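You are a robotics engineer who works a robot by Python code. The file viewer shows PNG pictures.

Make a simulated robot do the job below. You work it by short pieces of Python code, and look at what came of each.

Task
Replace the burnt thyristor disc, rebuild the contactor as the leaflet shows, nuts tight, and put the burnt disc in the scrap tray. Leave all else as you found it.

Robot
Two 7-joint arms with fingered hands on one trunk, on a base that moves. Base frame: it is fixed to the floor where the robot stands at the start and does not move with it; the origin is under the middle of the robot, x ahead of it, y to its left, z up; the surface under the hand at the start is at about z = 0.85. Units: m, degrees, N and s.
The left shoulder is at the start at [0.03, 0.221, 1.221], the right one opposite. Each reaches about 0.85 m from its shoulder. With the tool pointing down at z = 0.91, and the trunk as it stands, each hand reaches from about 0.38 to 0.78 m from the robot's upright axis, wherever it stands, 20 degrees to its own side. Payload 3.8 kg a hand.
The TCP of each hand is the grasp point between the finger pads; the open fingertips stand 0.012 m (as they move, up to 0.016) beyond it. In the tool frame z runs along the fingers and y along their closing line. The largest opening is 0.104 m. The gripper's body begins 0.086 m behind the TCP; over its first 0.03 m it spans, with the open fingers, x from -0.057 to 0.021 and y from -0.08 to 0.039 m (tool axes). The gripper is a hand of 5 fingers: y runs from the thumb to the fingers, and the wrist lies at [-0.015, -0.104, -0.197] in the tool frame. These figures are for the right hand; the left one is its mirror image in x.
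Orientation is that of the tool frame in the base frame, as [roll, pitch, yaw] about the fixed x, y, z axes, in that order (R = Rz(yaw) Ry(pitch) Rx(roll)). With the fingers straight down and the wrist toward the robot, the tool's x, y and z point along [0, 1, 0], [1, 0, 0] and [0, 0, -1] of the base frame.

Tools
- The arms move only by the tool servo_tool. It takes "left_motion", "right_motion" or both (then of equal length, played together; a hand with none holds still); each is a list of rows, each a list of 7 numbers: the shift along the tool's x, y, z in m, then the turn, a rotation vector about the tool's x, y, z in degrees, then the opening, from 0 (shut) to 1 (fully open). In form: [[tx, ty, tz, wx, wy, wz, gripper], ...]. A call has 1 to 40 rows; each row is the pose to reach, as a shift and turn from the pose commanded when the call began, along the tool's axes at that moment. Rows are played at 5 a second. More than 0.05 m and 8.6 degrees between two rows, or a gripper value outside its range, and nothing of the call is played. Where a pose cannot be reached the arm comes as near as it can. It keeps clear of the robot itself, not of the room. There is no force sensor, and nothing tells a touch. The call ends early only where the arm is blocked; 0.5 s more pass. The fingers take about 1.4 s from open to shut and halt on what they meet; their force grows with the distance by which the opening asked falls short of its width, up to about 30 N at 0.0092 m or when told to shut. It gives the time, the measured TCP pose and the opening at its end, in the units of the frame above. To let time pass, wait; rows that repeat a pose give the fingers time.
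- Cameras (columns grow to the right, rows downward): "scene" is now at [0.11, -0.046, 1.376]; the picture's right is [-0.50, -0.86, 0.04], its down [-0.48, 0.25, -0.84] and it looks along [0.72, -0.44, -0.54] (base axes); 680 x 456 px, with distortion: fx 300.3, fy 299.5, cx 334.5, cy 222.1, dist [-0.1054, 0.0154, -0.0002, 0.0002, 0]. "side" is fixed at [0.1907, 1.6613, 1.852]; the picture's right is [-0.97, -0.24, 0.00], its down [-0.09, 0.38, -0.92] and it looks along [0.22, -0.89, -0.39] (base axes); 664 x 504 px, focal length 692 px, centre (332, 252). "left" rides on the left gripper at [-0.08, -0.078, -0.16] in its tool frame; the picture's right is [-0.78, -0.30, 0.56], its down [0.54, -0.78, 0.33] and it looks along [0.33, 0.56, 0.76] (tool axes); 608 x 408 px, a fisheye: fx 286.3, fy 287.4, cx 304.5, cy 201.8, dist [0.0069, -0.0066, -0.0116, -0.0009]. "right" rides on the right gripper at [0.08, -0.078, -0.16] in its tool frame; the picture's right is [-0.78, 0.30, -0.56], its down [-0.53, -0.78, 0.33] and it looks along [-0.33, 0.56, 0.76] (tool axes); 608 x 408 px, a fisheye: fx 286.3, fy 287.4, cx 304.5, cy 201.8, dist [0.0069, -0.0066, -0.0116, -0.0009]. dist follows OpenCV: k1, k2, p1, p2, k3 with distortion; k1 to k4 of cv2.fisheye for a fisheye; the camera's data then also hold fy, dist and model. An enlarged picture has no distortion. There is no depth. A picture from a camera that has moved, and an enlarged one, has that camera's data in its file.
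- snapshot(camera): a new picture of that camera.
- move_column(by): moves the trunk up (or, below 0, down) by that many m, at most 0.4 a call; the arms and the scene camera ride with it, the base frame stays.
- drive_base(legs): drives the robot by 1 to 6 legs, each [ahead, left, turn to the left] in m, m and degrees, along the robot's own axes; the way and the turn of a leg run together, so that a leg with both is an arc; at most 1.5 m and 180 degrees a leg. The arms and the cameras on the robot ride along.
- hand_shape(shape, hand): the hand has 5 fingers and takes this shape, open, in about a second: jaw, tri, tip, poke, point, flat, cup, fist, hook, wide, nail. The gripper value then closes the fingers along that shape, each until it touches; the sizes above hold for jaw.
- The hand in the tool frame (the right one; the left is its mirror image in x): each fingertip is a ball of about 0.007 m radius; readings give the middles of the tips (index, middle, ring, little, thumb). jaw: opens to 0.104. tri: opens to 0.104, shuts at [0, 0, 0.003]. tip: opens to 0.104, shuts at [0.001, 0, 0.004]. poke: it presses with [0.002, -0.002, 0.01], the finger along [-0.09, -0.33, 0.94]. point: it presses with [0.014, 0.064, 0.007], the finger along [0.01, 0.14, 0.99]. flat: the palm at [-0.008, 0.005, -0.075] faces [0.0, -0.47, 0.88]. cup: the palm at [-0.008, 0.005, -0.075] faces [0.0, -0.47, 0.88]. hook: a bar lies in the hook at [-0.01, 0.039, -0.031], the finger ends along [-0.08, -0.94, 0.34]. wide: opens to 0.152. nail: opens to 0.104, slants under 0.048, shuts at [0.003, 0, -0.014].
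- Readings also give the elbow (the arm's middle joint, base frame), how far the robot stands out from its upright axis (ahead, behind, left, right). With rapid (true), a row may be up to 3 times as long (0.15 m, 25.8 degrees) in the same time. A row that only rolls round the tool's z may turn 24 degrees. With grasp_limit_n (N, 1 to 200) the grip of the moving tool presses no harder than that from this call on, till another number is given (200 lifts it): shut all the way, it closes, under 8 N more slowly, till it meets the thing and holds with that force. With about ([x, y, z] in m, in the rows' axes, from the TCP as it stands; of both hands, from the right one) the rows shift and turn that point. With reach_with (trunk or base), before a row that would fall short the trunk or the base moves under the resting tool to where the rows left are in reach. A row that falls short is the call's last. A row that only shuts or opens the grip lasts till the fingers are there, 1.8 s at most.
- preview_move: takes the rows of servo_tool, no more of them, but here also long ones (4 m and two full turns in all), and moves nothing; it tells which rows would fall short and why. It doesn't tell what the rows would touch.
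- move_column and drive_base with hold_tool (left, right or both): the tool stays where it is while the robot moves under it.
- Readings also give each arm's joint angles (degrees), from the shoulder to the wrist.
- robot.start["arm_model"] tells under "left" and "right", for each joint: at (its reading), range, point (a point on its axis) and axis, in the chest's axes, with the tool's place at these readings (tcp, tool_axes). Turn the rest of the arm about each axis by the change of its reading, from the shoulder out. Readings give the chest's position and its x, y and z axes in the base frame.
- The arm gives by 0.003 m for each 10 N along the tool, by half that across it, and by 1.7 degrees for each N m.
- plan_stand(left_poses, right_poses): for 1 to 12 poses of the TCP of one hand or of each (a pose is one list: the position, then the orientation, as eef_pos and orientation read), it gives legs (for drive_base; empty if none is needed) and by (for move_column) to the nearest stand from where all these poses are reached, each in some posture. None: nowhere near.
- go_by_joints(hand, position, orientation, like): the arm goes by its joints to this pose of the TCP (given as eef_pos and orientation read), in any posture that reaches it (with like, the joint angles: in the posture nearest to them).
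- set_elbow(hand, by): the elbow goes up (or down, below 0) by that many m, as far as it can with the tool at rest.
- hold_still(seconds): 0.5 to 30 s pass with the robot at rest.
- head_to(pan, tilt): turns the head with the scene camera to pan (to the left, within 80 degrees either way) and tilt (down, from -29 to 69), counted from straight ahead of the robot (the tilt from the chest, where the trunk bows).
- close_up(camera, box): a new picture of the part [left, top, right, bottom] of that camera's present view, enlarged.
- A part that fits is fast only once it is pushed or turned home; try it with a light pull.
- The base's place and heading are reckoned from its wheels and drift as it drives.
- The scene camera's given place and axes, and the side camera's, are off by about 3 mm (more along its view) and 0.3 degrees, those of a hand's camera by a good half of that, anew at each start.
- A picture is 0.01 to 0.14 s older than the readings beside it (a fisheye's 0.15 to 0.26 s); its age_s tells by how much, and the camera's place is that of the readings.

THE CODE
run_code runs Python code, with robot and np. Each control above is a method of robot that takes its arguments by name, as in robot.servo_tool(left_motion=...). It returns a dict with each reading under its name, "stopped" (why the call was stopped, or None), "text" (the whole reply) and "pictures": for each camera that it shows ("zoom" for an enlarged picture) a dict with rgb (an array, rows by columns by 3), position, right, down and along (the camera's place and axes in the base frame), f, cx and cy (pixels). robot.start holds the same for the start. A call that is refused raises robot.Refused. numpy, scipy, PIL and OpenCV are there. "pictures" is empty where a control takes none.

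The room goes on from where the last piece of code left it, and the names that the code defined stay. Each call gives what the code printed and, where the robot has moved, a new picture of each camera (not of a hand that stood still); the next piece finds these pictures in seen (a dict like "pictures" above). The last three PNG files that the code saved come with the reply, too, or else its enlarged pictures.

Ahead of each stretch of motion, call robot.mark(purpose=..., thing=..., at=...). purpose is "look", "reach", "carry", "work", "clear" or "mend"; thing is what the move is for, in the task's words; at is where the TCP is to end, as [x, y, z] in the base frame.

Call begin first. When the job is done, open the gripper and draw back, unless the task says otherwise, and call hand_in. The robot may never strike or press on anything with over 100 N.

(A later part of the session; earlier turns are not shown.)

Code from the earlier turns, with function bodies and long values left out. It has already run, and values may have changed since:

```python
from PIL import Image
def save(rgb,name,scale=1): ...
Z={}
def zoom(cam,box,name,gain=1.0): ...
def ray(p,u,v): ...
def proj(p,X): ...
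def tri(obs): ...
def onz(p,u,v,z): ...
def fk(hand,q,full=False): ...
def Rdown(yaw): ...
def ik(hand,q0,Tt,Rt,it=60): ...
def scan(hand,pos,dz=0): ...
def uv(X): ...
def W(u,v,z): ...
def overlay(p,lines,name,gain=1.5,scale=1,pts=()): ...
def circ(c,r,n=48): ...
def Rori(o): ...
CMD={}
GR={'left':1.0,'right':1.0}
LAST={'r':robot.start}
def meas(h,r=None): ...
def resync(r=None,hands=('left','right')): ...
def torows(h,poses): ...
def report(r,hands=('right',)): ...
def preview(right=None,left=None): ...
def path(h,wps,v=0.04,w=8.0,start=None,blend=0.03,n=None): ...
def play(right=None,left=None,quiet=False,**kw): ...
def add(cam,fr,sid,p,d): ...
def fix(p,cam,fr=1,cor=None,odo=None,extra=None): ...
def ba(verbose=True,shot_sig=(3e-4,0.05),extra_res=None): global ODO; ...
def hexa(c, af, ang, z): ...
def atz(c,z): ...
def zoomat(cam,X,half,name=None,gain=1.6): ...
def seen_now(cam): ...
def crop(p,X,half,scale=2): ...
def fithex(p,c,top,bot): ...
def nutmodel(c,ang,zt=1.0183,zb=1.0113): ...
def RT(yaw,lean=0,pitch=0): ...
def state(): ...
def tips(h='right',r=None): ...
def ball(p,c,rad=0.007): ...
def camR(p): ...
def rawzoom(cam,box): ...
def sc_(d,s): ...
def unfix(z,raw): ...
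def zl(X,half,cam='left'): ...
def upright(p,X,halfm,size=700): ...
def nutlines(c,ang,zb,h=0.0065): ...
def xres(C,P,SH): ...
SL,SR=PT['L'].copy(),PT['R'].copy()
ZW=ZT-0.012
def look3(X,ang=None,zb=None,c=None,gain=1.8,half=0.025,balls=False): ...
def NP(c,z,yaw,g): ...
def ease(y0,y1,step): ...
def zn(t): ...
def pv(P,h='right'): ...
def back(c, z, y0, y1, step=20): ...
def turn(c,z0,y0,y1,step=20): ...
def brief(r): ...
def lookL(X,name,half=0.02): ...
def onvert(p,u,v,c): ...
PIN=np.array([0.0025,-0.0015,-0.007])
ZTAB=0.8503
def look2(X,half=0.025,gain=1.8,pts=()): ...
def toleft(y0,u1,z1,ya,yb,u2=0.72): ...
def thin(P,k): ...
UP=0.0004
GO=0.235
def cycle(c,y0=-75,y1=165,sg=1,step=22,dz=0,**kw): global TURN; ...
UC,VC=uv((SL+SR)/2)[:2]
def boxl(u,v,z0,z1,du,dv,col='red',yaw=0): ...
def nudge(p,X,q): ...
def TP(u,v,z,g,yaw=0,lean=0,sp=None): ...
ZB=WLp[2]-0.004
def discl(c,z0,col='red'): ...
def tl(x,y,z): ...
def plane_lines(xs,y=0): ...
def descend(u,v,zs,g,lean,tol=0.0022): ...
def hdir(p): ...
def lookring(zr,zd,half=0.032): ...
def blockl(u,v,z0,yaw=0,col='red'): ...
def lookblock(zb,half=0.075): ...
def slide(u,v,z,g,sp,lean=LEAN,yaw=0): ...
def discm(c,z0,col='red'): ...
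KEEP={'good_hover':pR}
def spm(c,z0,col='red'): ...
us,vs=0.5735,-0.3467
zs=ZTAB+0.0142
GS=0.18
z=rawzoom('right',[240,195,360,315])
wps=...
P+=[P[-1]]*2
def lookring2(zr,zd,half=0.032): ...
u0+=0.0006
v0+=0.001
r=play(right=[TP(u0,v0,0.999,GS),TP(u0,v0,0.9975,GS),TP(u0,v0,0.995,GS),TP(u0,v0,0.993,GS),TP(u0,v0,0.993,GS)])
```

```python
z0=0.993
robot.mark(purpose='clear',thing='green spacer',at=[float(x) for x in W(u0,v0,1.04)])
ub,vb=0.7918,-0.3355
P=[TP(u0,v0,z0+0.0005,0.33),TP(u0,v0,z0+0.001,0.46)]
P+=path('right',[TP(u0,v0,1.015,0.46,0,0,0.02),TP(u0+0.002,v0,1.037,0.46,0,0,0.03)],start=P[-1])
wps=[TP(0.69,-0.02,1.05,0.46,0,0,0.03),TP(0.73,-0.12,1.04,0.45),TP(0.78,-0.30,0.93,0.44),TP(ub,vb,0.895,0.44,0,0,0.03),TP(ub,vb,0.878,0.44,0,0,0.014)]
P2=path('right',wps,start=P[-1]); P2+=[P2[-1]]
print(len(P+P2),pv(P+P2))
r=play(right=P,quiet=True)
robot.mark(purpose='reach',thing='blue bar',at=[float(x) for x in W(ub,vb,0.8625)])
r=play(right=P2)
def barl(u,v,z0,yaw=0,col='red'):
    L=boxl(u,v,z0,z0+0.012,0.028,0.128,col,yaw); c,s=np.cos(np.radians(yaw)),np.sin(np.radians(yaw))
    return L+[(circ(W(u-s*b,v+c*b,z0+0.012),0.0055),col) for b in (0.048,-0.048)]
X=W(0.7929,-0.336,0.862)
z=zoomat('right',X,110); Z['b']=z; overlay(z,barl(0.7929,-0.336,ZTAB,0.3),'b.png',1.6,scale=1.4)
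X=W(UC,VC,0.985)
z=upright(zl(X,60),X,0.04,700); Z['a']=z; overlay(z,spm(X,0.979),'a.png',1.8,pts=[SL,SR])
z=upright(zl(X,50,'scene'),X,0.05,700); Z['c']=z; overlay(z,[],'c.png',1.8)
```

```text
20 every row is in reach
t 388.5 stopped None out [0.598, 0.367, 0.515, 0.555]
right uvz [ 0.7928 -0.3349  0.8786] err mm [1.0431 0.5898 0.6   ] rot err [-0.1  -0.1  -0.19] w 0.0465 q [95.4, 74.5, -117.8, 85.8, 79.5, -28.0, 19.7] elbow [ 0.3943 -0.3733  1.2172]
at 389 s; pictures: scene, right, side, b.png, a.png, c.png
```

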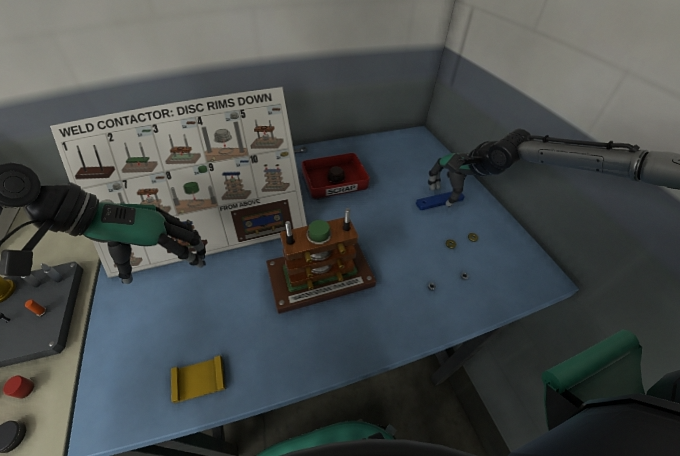

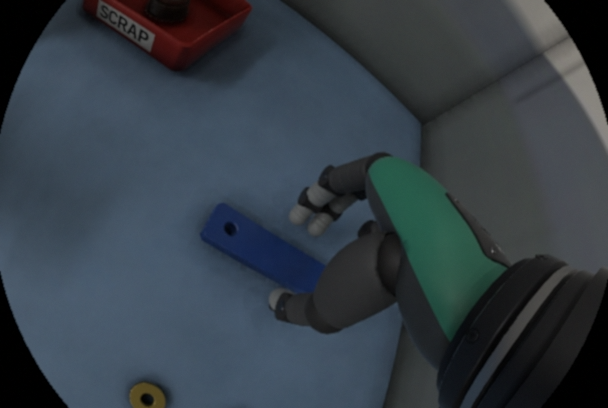

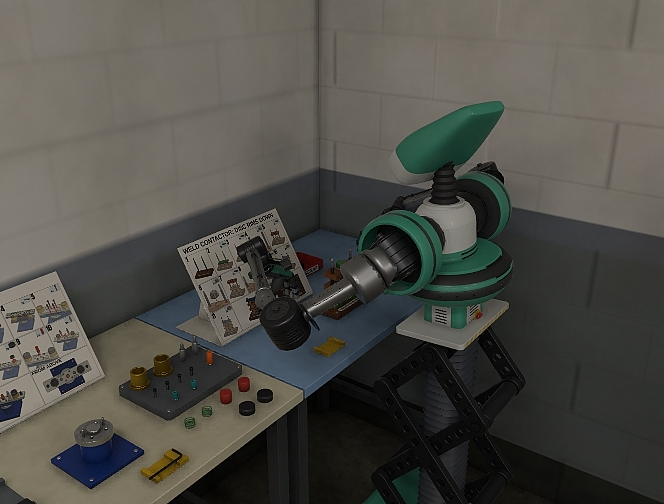

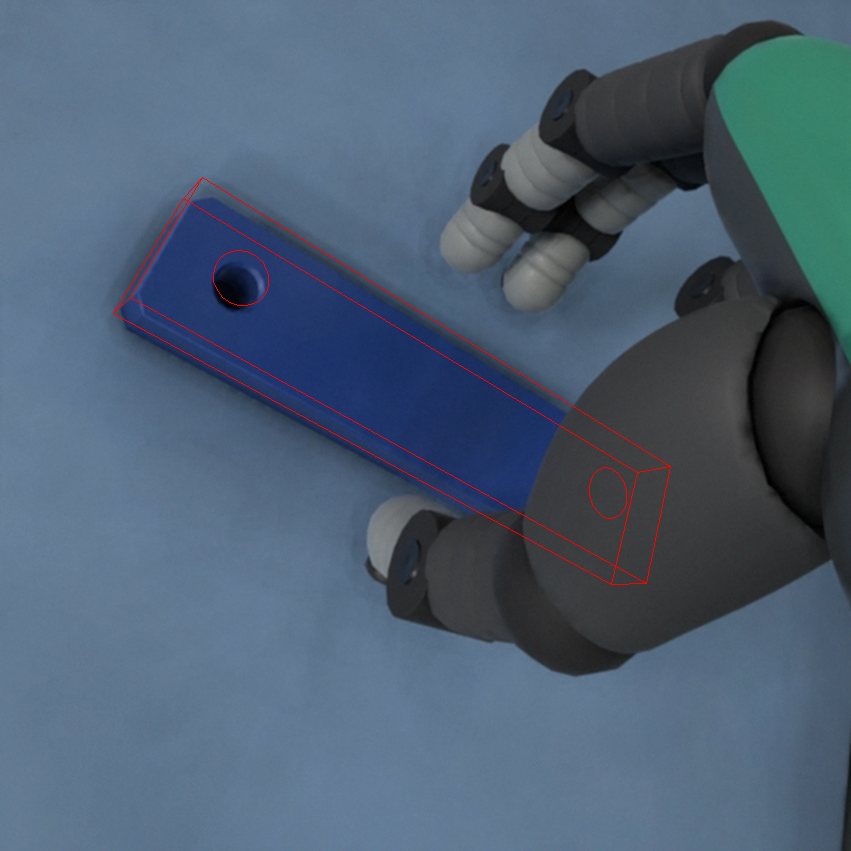

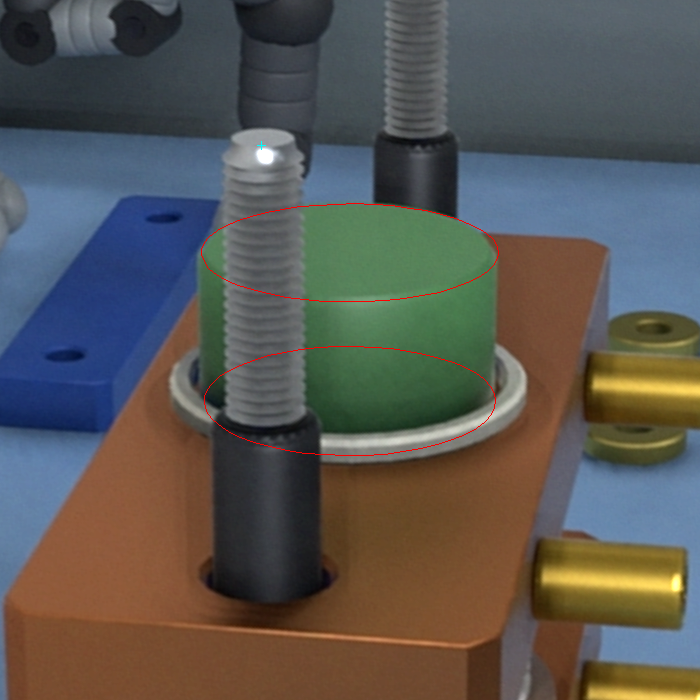

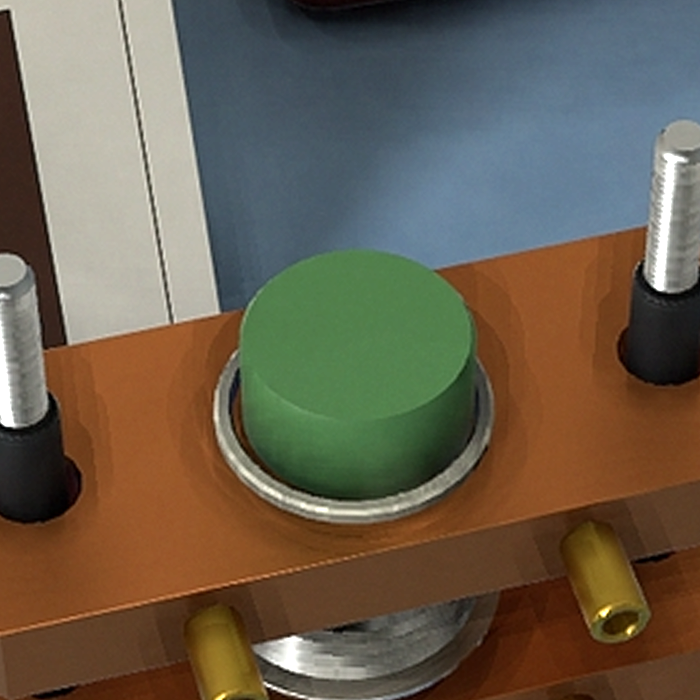

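```python
ub,vb=0.791,-0.3367; zb_=0.8622; GB=0.10
r=play(right=[TP(ub,vb,0.871,0.43),TP(ub,vb,0.865,0.41),TP(ub,vb,zb_,0.40)])
u0,v0=UC-0.001,VC+0.0003
robot.mark(purpose='carry',thing='blue bar',at=[float(x) for x in W(u0,v0,1.009)])
r=play(right=[TP(ub,vb,zb_,0.3),TP(ub,vb,zb_,GB),TP(ub,vb,zb_,GB)],grasp_limit_n=200)
print(r['right_fingertips'])
z=rawzoom('right',[200,170,360,330]); KEEP['bar_held']=z; save(np.clip(z['rgb']*1.6,0,255),'b.png')
z=zl(W(ub,vb,0.86),28); save(np.clip(z['rgb']*1.8,0,255),'a.png')
wps=[TP(ub,vb,0.882,GB,0,0,0.012),TP(0.775,-0.29,0.94,GB,0,0,0.035),TP(0.735,-0.15,1.04,GB,0,0,0.04),TP(0.715,-0.09,1.056,GB,0,0,0.03),TP(u0+0.003,v0-0.008,1.055,GB,0,0,0.025),TP(u0,v0,1.042,GB,0,0,0.01)]
P=path('right',wps); P+=[P[-1]]*2; print(len(P),pv(P))
```

```text
t 389.4 stopped None out [0.596, 0.367, 0.515, 0.553]
right uvz [ 0.7918 -0.337   0.8619] err mm [ 0.7755 -0.2959 -0.3   ] rot err [-0.2  -0.1  -0.19] w 0.0419 q [93.4, 73.6, -118.1, 84.4, 79.4, -25.7, 20.0] elbow [ 0.3959 -0.3752  1.2103]
t 390.9 stopped None out [0.59, 0.367, 0.515, 0.554]
right uvz [ 0.7916 -0.3373  0.8617] err mm [ 0.578  -0.5976 -0.5   ] rot err [-0.1   0.1   0.01] w 0.0247 q [93.4, 73.6, -118.1, 84.4, 79.3, -25.7, 20.1] elbow [ 0.3959 -0.3752  1.2103]
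[[0.0087, 0.0201, 0.0028], [-0.0076, 0.0202, 0.0026], [-0.0242, -0.0067, -0.0633], [-0.0365, -0.0077, -0.0694], [0.001, -0.0172, 0.002]]
19 every row is in reach
at 391 s; pictures: scene, right, side, b.png, a.png
```

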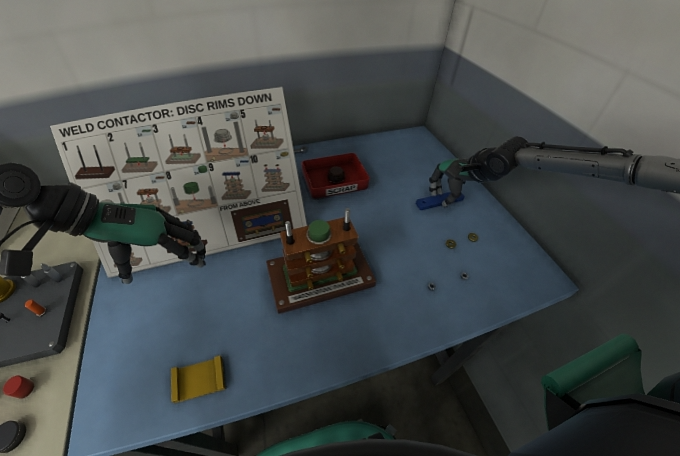

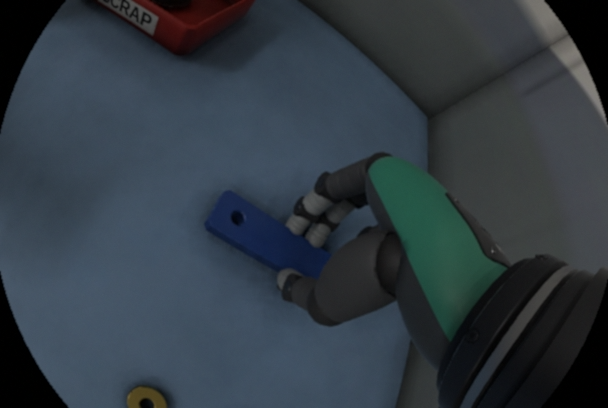

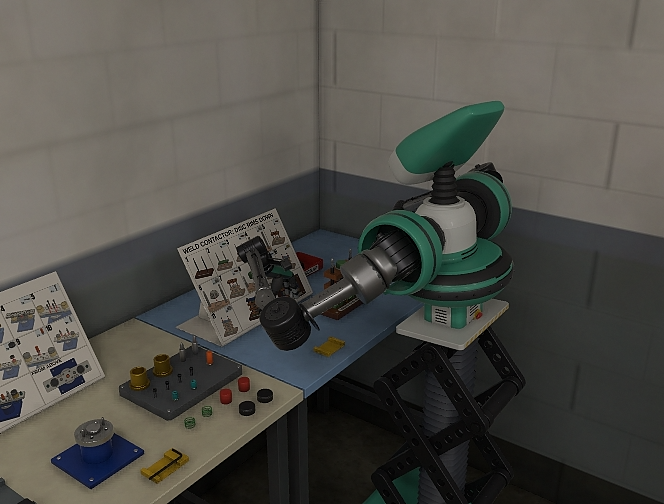

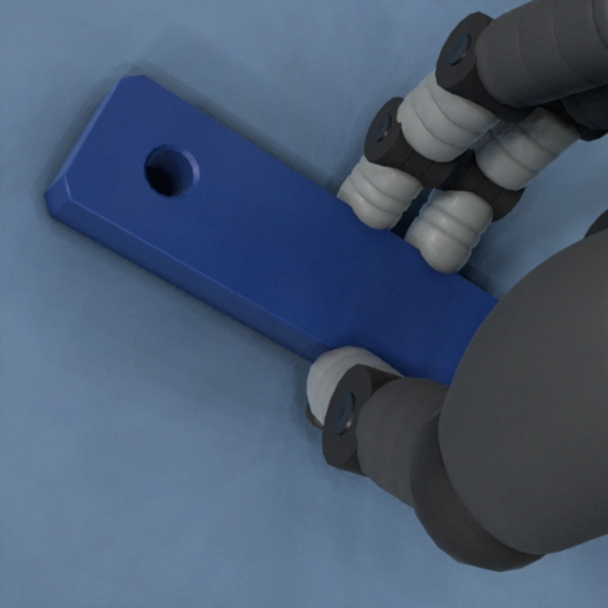

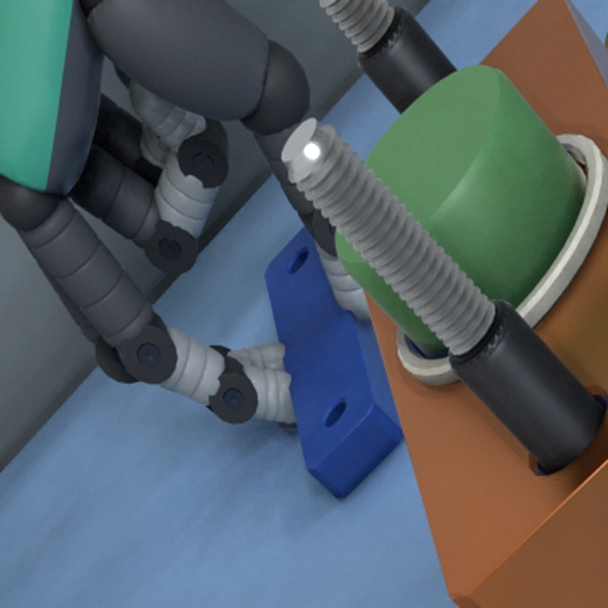

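```python
u0=UC-0.0025
wps=[TP(ub,vb,0.882,GB,0,0,0.012),TP(0.775,-0.29,0.94,GB,0,0,0.035),TP(0.735,-0.15,1.04,GB,0,0,0.04),TP(0.715,-0.09,1.056,GB,0,0,0.03),TP(u0+0.003,v0-0.008,1.055,GB,0,0,0.025),TP(u0,v0,1.042,GB,0,0,0.01)]
P=path('right',wps); P+=[P[-1]]*2
r=play(right=P[:2])
assert 0.021<r['right_gripper_width']<0.028
r=play(right=P[2:])
print(r['right_fingertips'])
def lookbar(zb,half=0.075):
    X=W(UC,VC,zb+0.005)
    z=upright(zl(X,70),X,0.04,900); Z['a']=z; overlay(z,barl(UC,VC,zb),'a.png',1.8,pts=[SL,SR])
    z=upright(zl(X,65,'scene'),X,half,900); Z['c']=z; overlay(z,barl(UC,VC,zb),'c.png',1.8,pts=[SL,SR])
    z=fix(rawzoom('right',[190,170,330,310]),'right'); Z['b']=z; overlay(z,barl(UC,VC,zb),'b.png',1.6,scale=1.4,pts=[SL,SR])
lookbar(1.030)
```

```text
t 391.8 stopped None out [0.592, 0.367, 0.515, 0.556]
right uvz [ 0.7929 -0.3368  0.8807] err mm [ 1.905  -0.1405  0.549 ] rot err [-0.    0.   -0.19] w 0.0245 q [95.0, 74.9, -116.7, 85.8, 79.8, -28.5, 19.0] elbow [ 0.3875 -0.3745  1.2171]
t 395.5 stopped None out [0.502, 0.367, 0.516, 0.501]
right uvz [0.6758 0.009  1.0414] err mm [ 2.3612 -0.7908 -0.6   ] rot err [ 0.   -0.1   0.01] w 0.0244 q [113.4, 53.5, -106.6, 134.7, 60.3, -76.3, 86.0] elbow [ 0.4788 -0.3214  1.2849]
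[[0.0091, 0.0196, 0.0026], [-0.0076, 0.0202, 0.0026], [-0.0257, -0.0029, -0.0657], [-0.0379, -0.0049, -0.0706], [0.0013, -0.0172, 0.0025]]
at 396 s; pictures: scene, right, side, a.png, c.png, b.png
```

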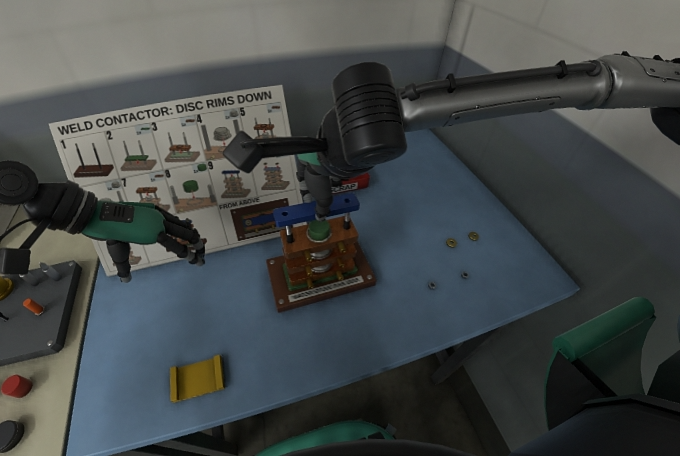

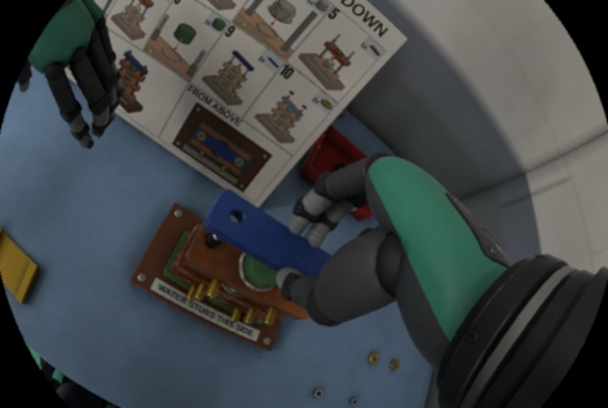

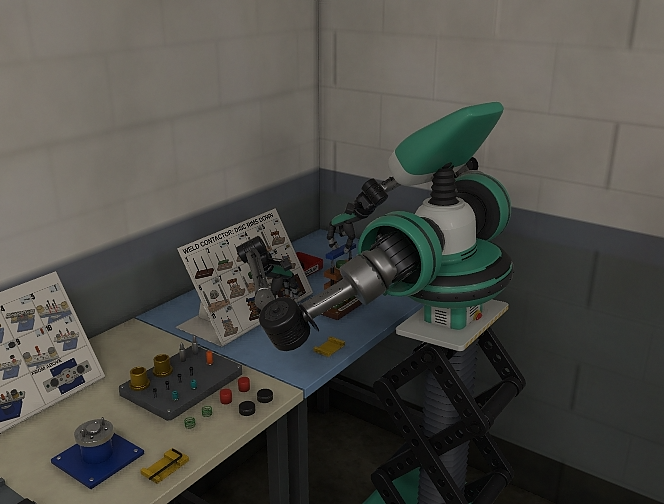

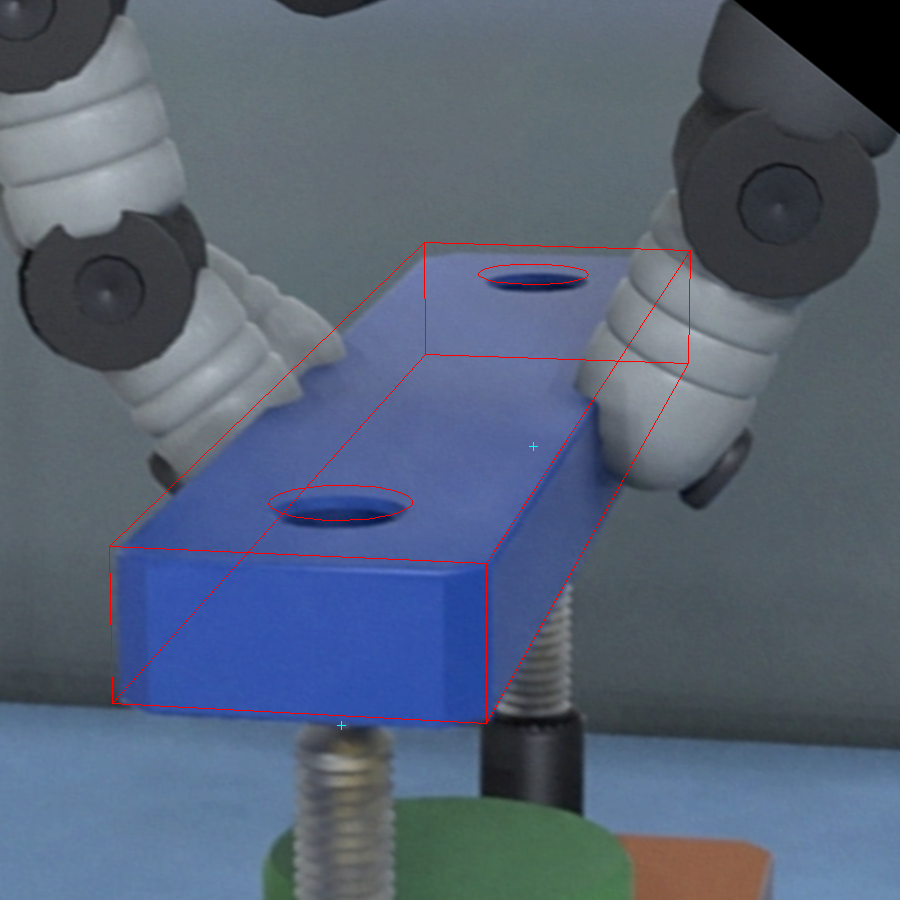

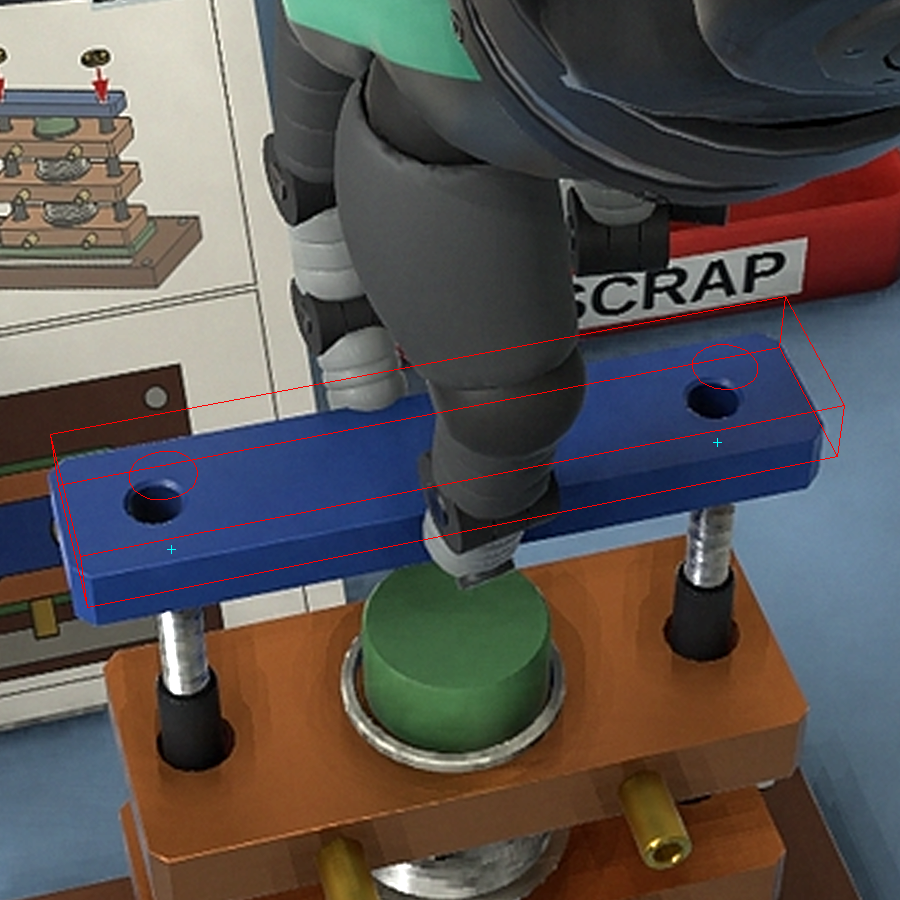

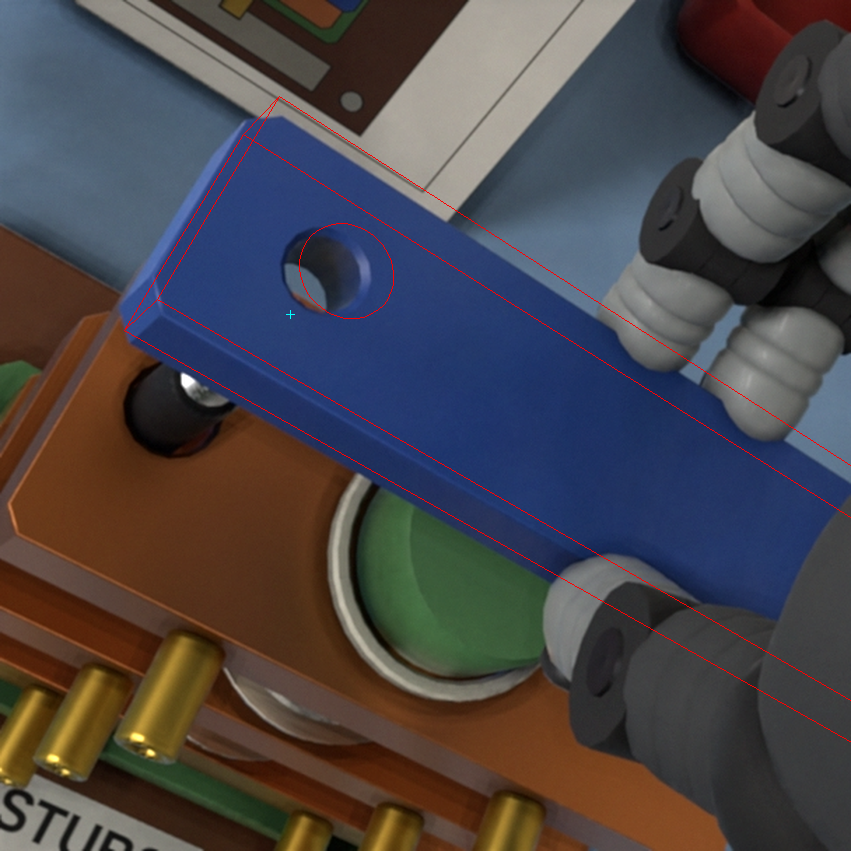

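```python
u0+=0.0004; v0-=0.0019; yw=0.4
r=play(right=[TP(u0,v0,1.0415,GB,yw),TP(u0,v0,1.040,GB,yw)],quiet=True)
ok=slide(u0,v0,1.031,GB,0.004,lean=0,yaw=yw)
print(ok)
lookbar(CMD['right'][0][2]-0.012)
```

```text
1.031 [ 0.7 -0.2 -1.4] [-0.1 -0.   0.3] 0.0243 [[0.0079, 0.0197, 0.0027], [-0.0076, 0.0202, 0.0026], [0.0013, -0.0172, 0.0025]]
True
at 397 s; pictures: scene, right, side, a.png, c.png, b.png
```

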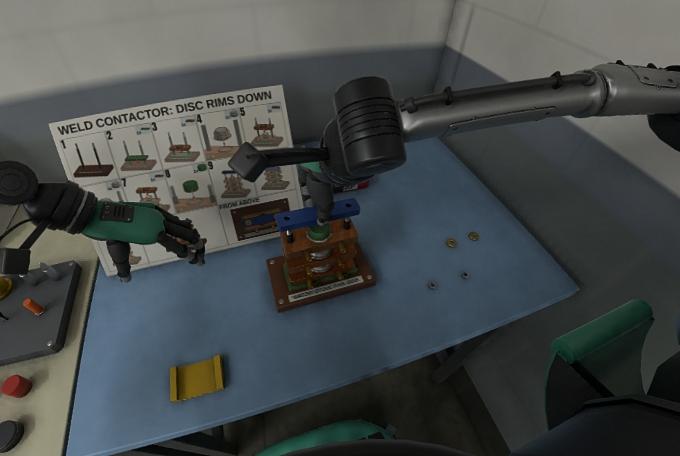

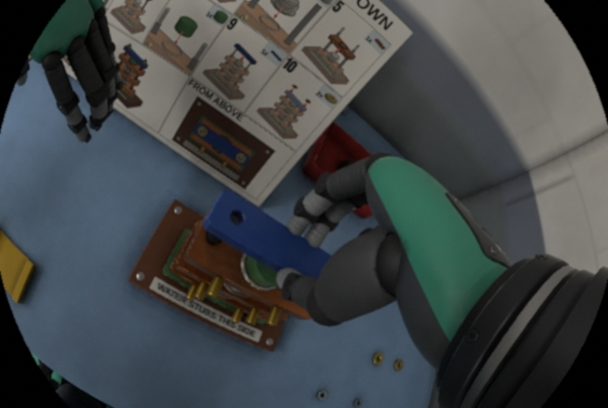

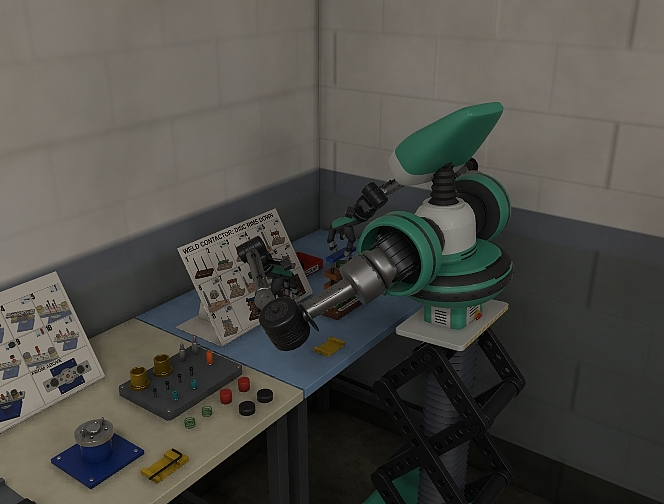

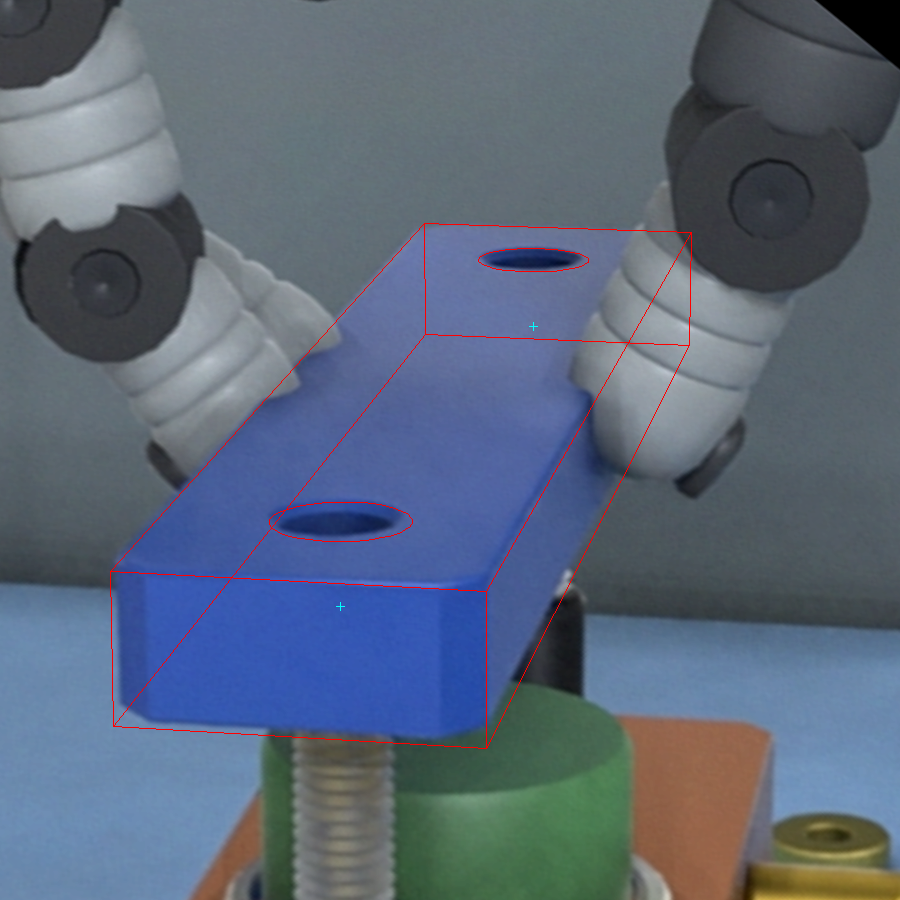

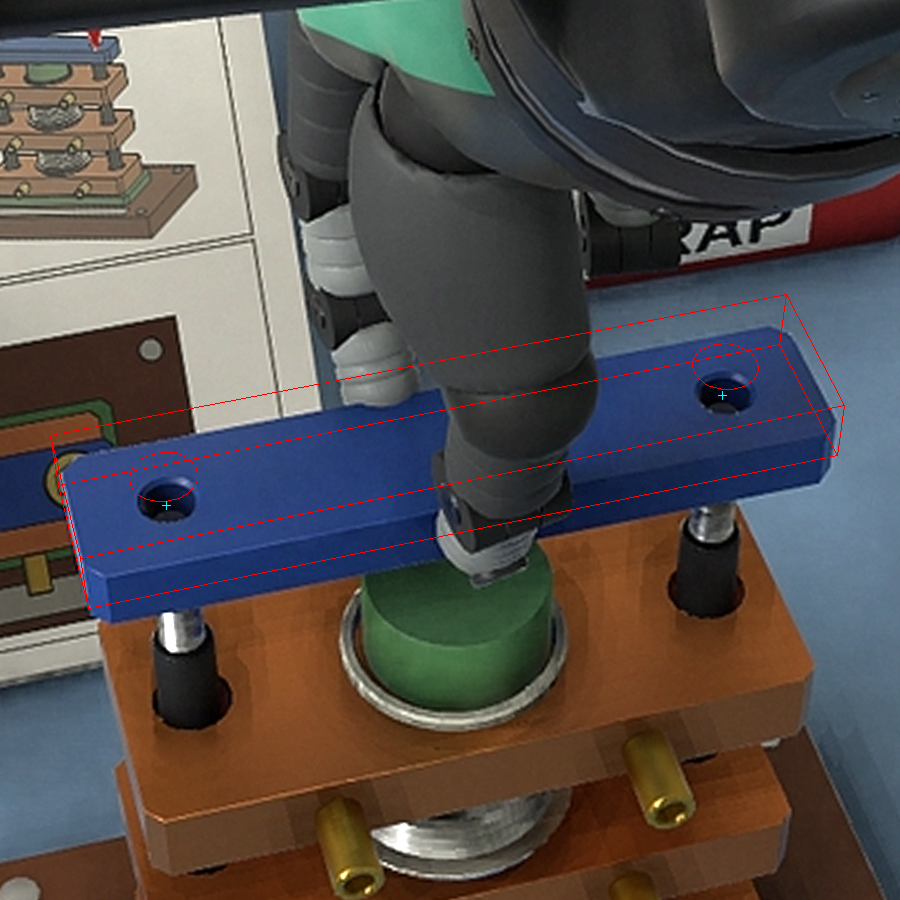

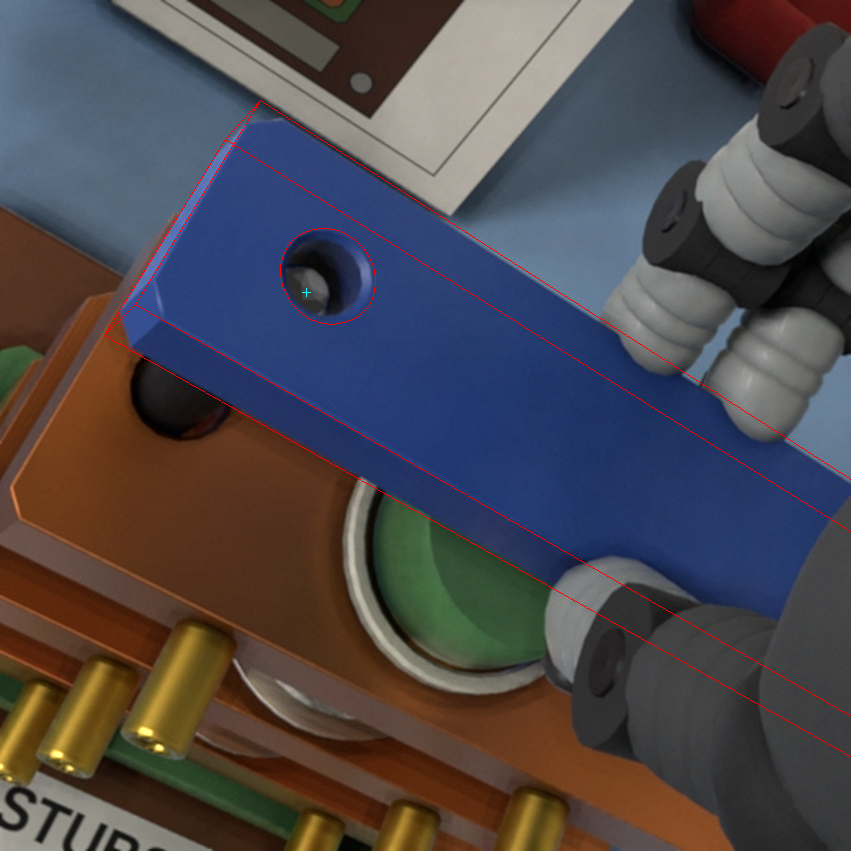

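```python
u0-=0.0003; v0+=0.0002
P=path('right',[TP(u0,v0,1.014,GB,yw,0,0.007),TP(u0,v0,1.0085,GB,yw,0,0.004)]); P+=[P[-1]]
r=play(right=P)
lookbar(0.997)
ims=[np.clip(KEEP[k]['rgb']*1.8,0,255).astype(np.uint8) for k in ('washL','washR','nutL','nutR','washL2','washR2','nutL2','nutR2')]
ims=[np.array(Image.fromarray(i).resize((304,304))) for i in ims]
print([KEEP[k]['rgb'].shape for k in ('washL','washR','nutL','nutR','washL2','washR2','nutL2','nutR2')])
save(np.vstack([np.hstack(ims[:4]),np.hstack(ims[4:])]),'b.png')
```

```text
t 398.8 stopped None out [0.501, 0.367, 0.516, 0.5]
right uvz [0.6755 0.0082 1.0077] err mm [ 1.9838  0.03   -0.8   ] rot err [-0.1  -0.    0.31] w 0.024 q [110.0, 52.9, -110.3, 134.5, 53.9, -74.1, 88.8] elbow [ 0.4834 -0.3222  1.274 ]
[(608, 608, 3), (608, 608, 3), (608, 608, 3), (608, 608, 3), (608, 608, 3), (608, 608, 3), (608, 608, 3), (608, 608, 3)]
at 399 s; pictures: scene, right, side, a.png, c.png, b.png
```

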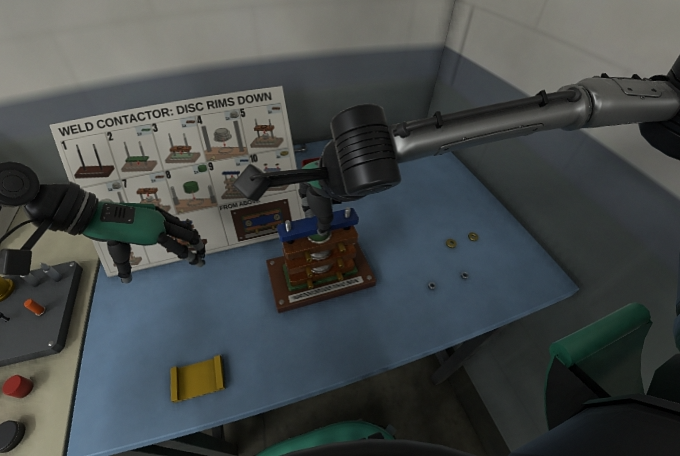

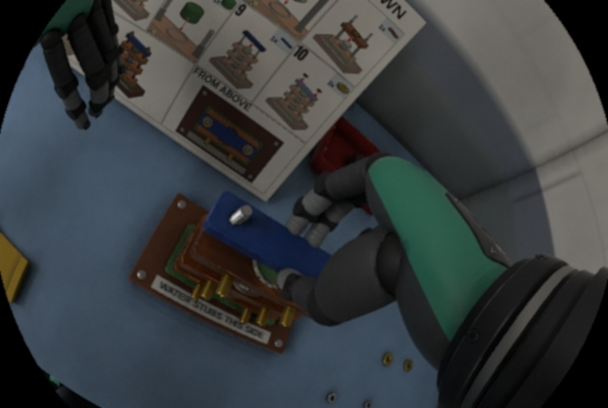

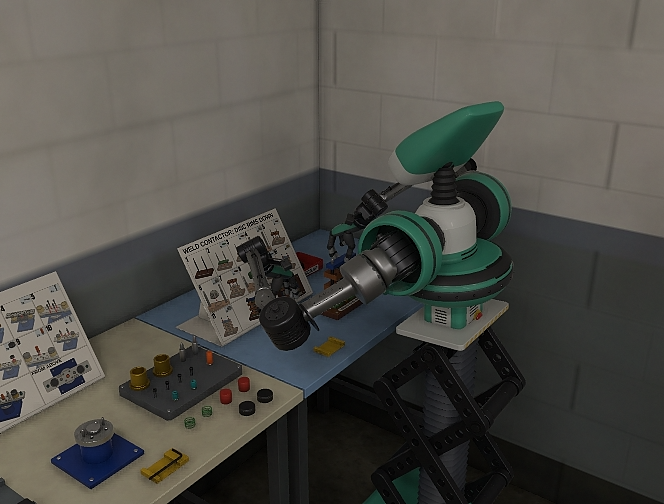

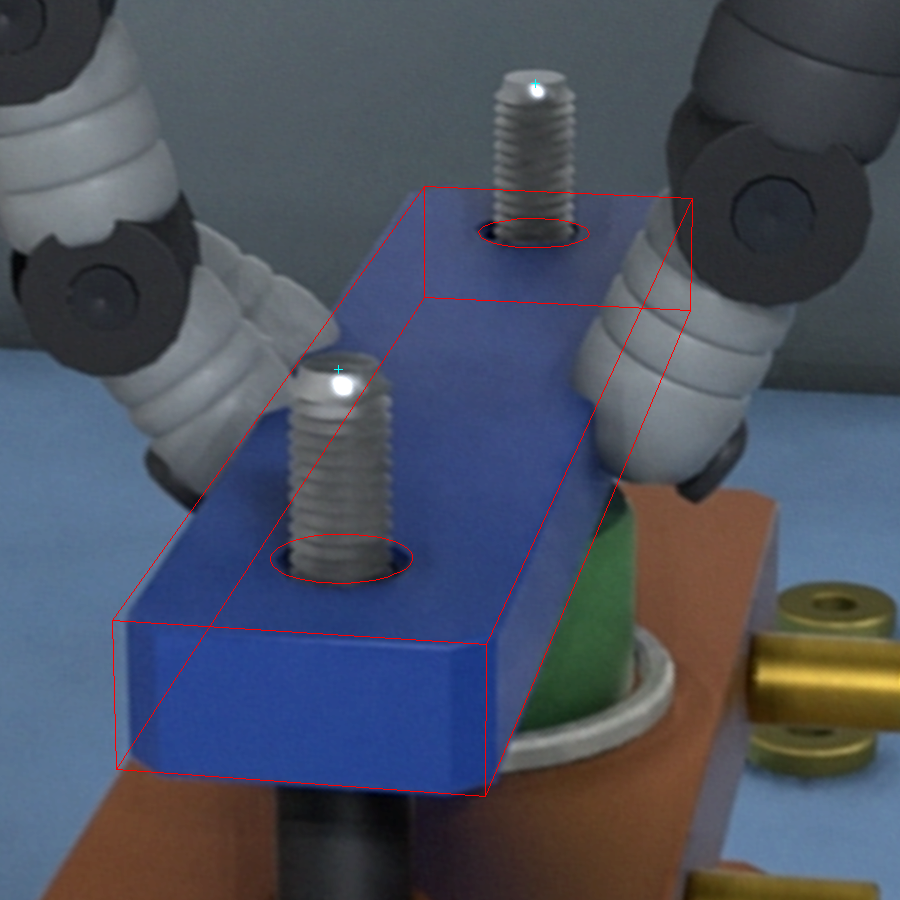

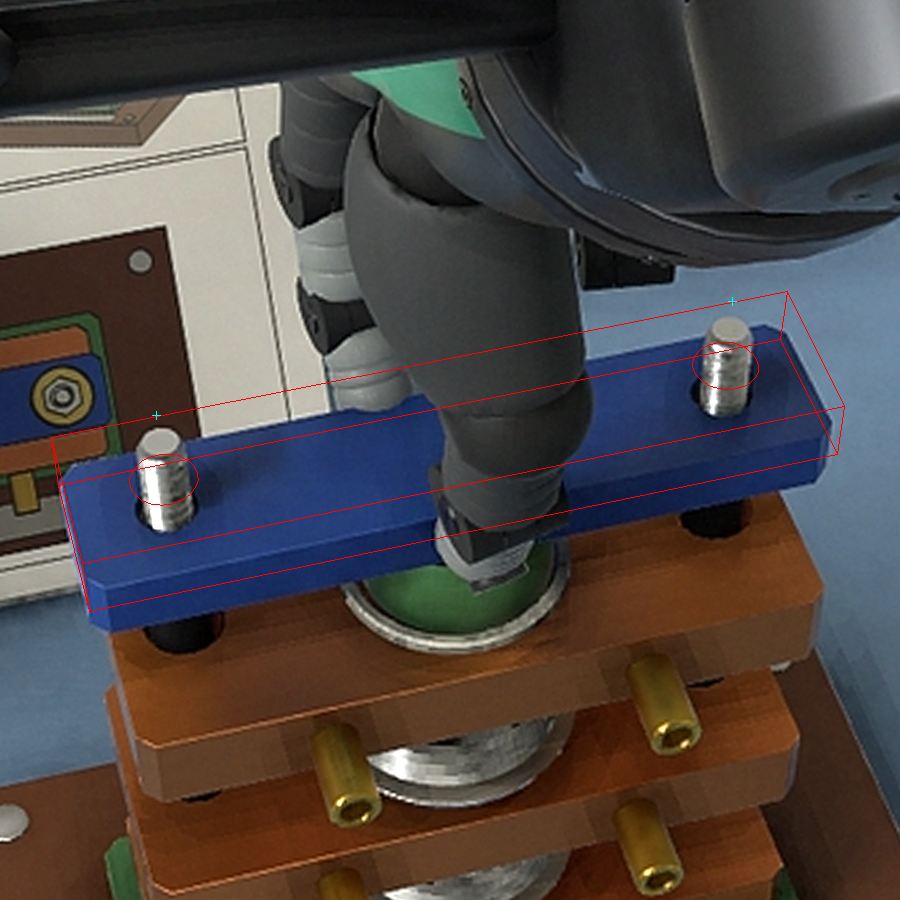

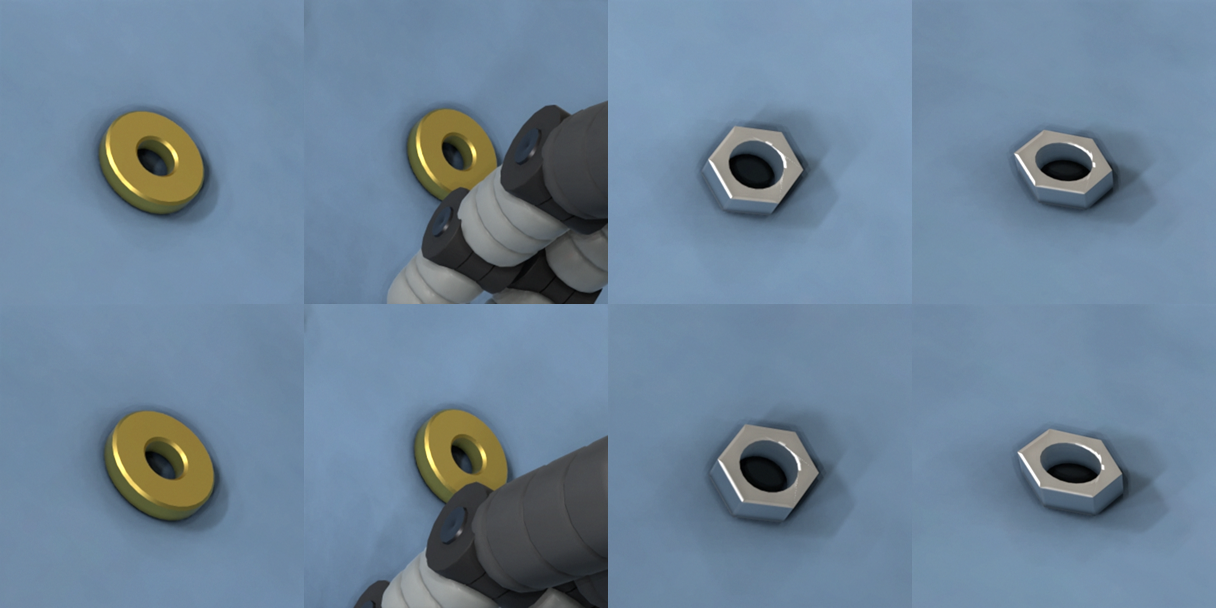

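```python
def kp(k,x,y,z): return uv(onz(KEEP[k],2*x+0.5,2*y+0.5,z))
print('washL',kp('washL',157,156,ZTAB+0.004),kp('washL2',164,458-304,ZTAB+0.004))
print('washR',kp('washR',456-304,151,ZTAB+0.004),kp('washR2',466-304,455-304,ZTAB+0.004))
hz=ZTAB+0.0065
for k,ox,oy,cs in (('nutL',608,0,[(735,126),(782,131),(803,170),(777,203),(730,198),(708,160)]),('nutL2',608,304,[(746,424),(796,432),(819,473),(793,507),(743,501),(719,459)]),
             ('nutR',912,0,[(1045,130),(1093,137),(1112,170),(1087,194),(1037,189),(1014,155)]),('nutR2',912,304,[(1050,429),(1101,439),(1122,473),(1095,498),(1042,490),(1018,454)])):
    C=np.array([kp(k,x-ox,y-oy,hz)[:2] for x,y in cs]); c=C.mean(0); d=C-c
    ang=np.degrees(np.angle(np.sum(np.exp(6j*np.arctan2(d[:,1],d[:,0])))))/6
    print(k,c,np.linalg.norm(d,axis=1).round(4),'corner angle',ang)
print(PIN,ZW,ZB,UP,GO)
```

```text
washL [ 0.6639 -0.2852  0.8543] [ 0.6657 -0.286   0.8543]
washR [ 0.6645 -0.3446  0.8543] [ 0.6663 -0.3465  0.8543]
nutL [ 0.5823 -0.2651] [0.0074 0.0077 0.0075 0.0073 0.0074 0.0074] corner angle -2.0747258098745918
nutL2 [ 0.5836 -0.2661] [0.0075 0.0075 0.0075 0.0073 0.0074 0.0074] corner angle -1.987098951132083
nutR [ 0.5825 -0.1897] [0.0075 0.0079 0.0073 0.0074 0.0078 0.0076] corner angle 2.459400335703051
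nutR2 [ 0.5837 -0.1901] [0.0076 0.0078 0.0073 0.0076 0.0078 0.0075] corner angle 2.4584259549368928
[ 0.0025 -0.0015 -0.007 ] 1.0122 1.00892669541513 0.0004 0.235
at 399 s; pictures: none, as the robot has not moved
```

```python
z0=1.0085
robot.mark(purpose='clear',thing='blue bar',at=[float(x) for x in W(0.69,-0.02,1.055)])
P=[TP(u0,v0,z0,0.27,yw),TP(u0,v0,z0,0.40,yw)]
P+=path('right',[TP(u0+0.001,v0,1.035,0.44,0,0,0.02),TP(0.70,-0.03,1.055,0.5,3,0,0.03)],start=P[-1])
r=play(right=P,quiet=True)
WL=W(0.6640,-0.2853,0); WR=W(0.6646,-0.3452,0)
robot.mark(purpose='reach',thing='washer',at=[float(x) for x in NP(WL,ZTAB,15,0)[0]])
r=robot.hand_shape(shape='nail',hand='right'); LAST['r']=r; GR['right']=1.0
wps=[TP(0.72,-0.11,1.04,0.7,7),TP(0.70,-0.22,0.94,0.38,13),NP(WL,ZTAB+0.035,15,0.31)+(0.03,),NP(WL,ZTAB+0.012,15,0.31)+(0.014,)]
P=path('right',wps); P+=[P[-1]]*2; print(len(P),pv(P))
r=play(right=P)
print(r['right_fingertips'])
def washl(c,z0,col='red'): return [(circ(atz(c,z0+0.004),0.0115),col),(circ(atz(c,z0+0.004),0.0048),col),(circ(atz(c,z0),0.0115),col)]
def pinch():
    p,R=meas('right'); return p+R@PIN
X=atz(WL,ZTAB+0.004); print(uv(pinch()))
z=zoomat('right',X,45); Z['b']=z; overlay(z,washl(pinch(),ZTAB),'b.png',1.6,scale=1.3)
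z=upright(zl(X,26,'scene'),X,0.035,700); Z['c']=z; overlay(z,washl(pinch(),ZTAB),'c.png',1.8)
X=W(UC,VC,1.005)
z=upright(zl(X,70),X,0.04,700); Z['a']=z; overlay(z,barl(UC,VC,0.997),'a.png',1.8,pts=[SL,SR])
```

```text
14 every row is in reach
t 405.1 stopped None out [0.501, 0.367, 0.516, 0.575]
right uvz [ 0.6664 -0.2878  0.8547] err mm [ 0.3499 -0.4775 -0.6   ] rot err [0.2  0.1  0.21] w 0.0331 q [96.3, 95.5, -122.1, 111.2, 73.4, -25.9, 7.3] elbow [ 0.2851 -0.3934  1.2115]
[[0.0024, 0.0232, -0.0142], [-0.0093, -0.0037, -0.0473], [-0.0252, -0.007, -0.055], [-0.0363, -0.0077, -0.0617], [0.0012, -0.0241, -0.0148]]
[ 0.6644 -0.2858  0.8617]
at 405 s; pictures: scene, right, side, b.png, c.png, a.png
```

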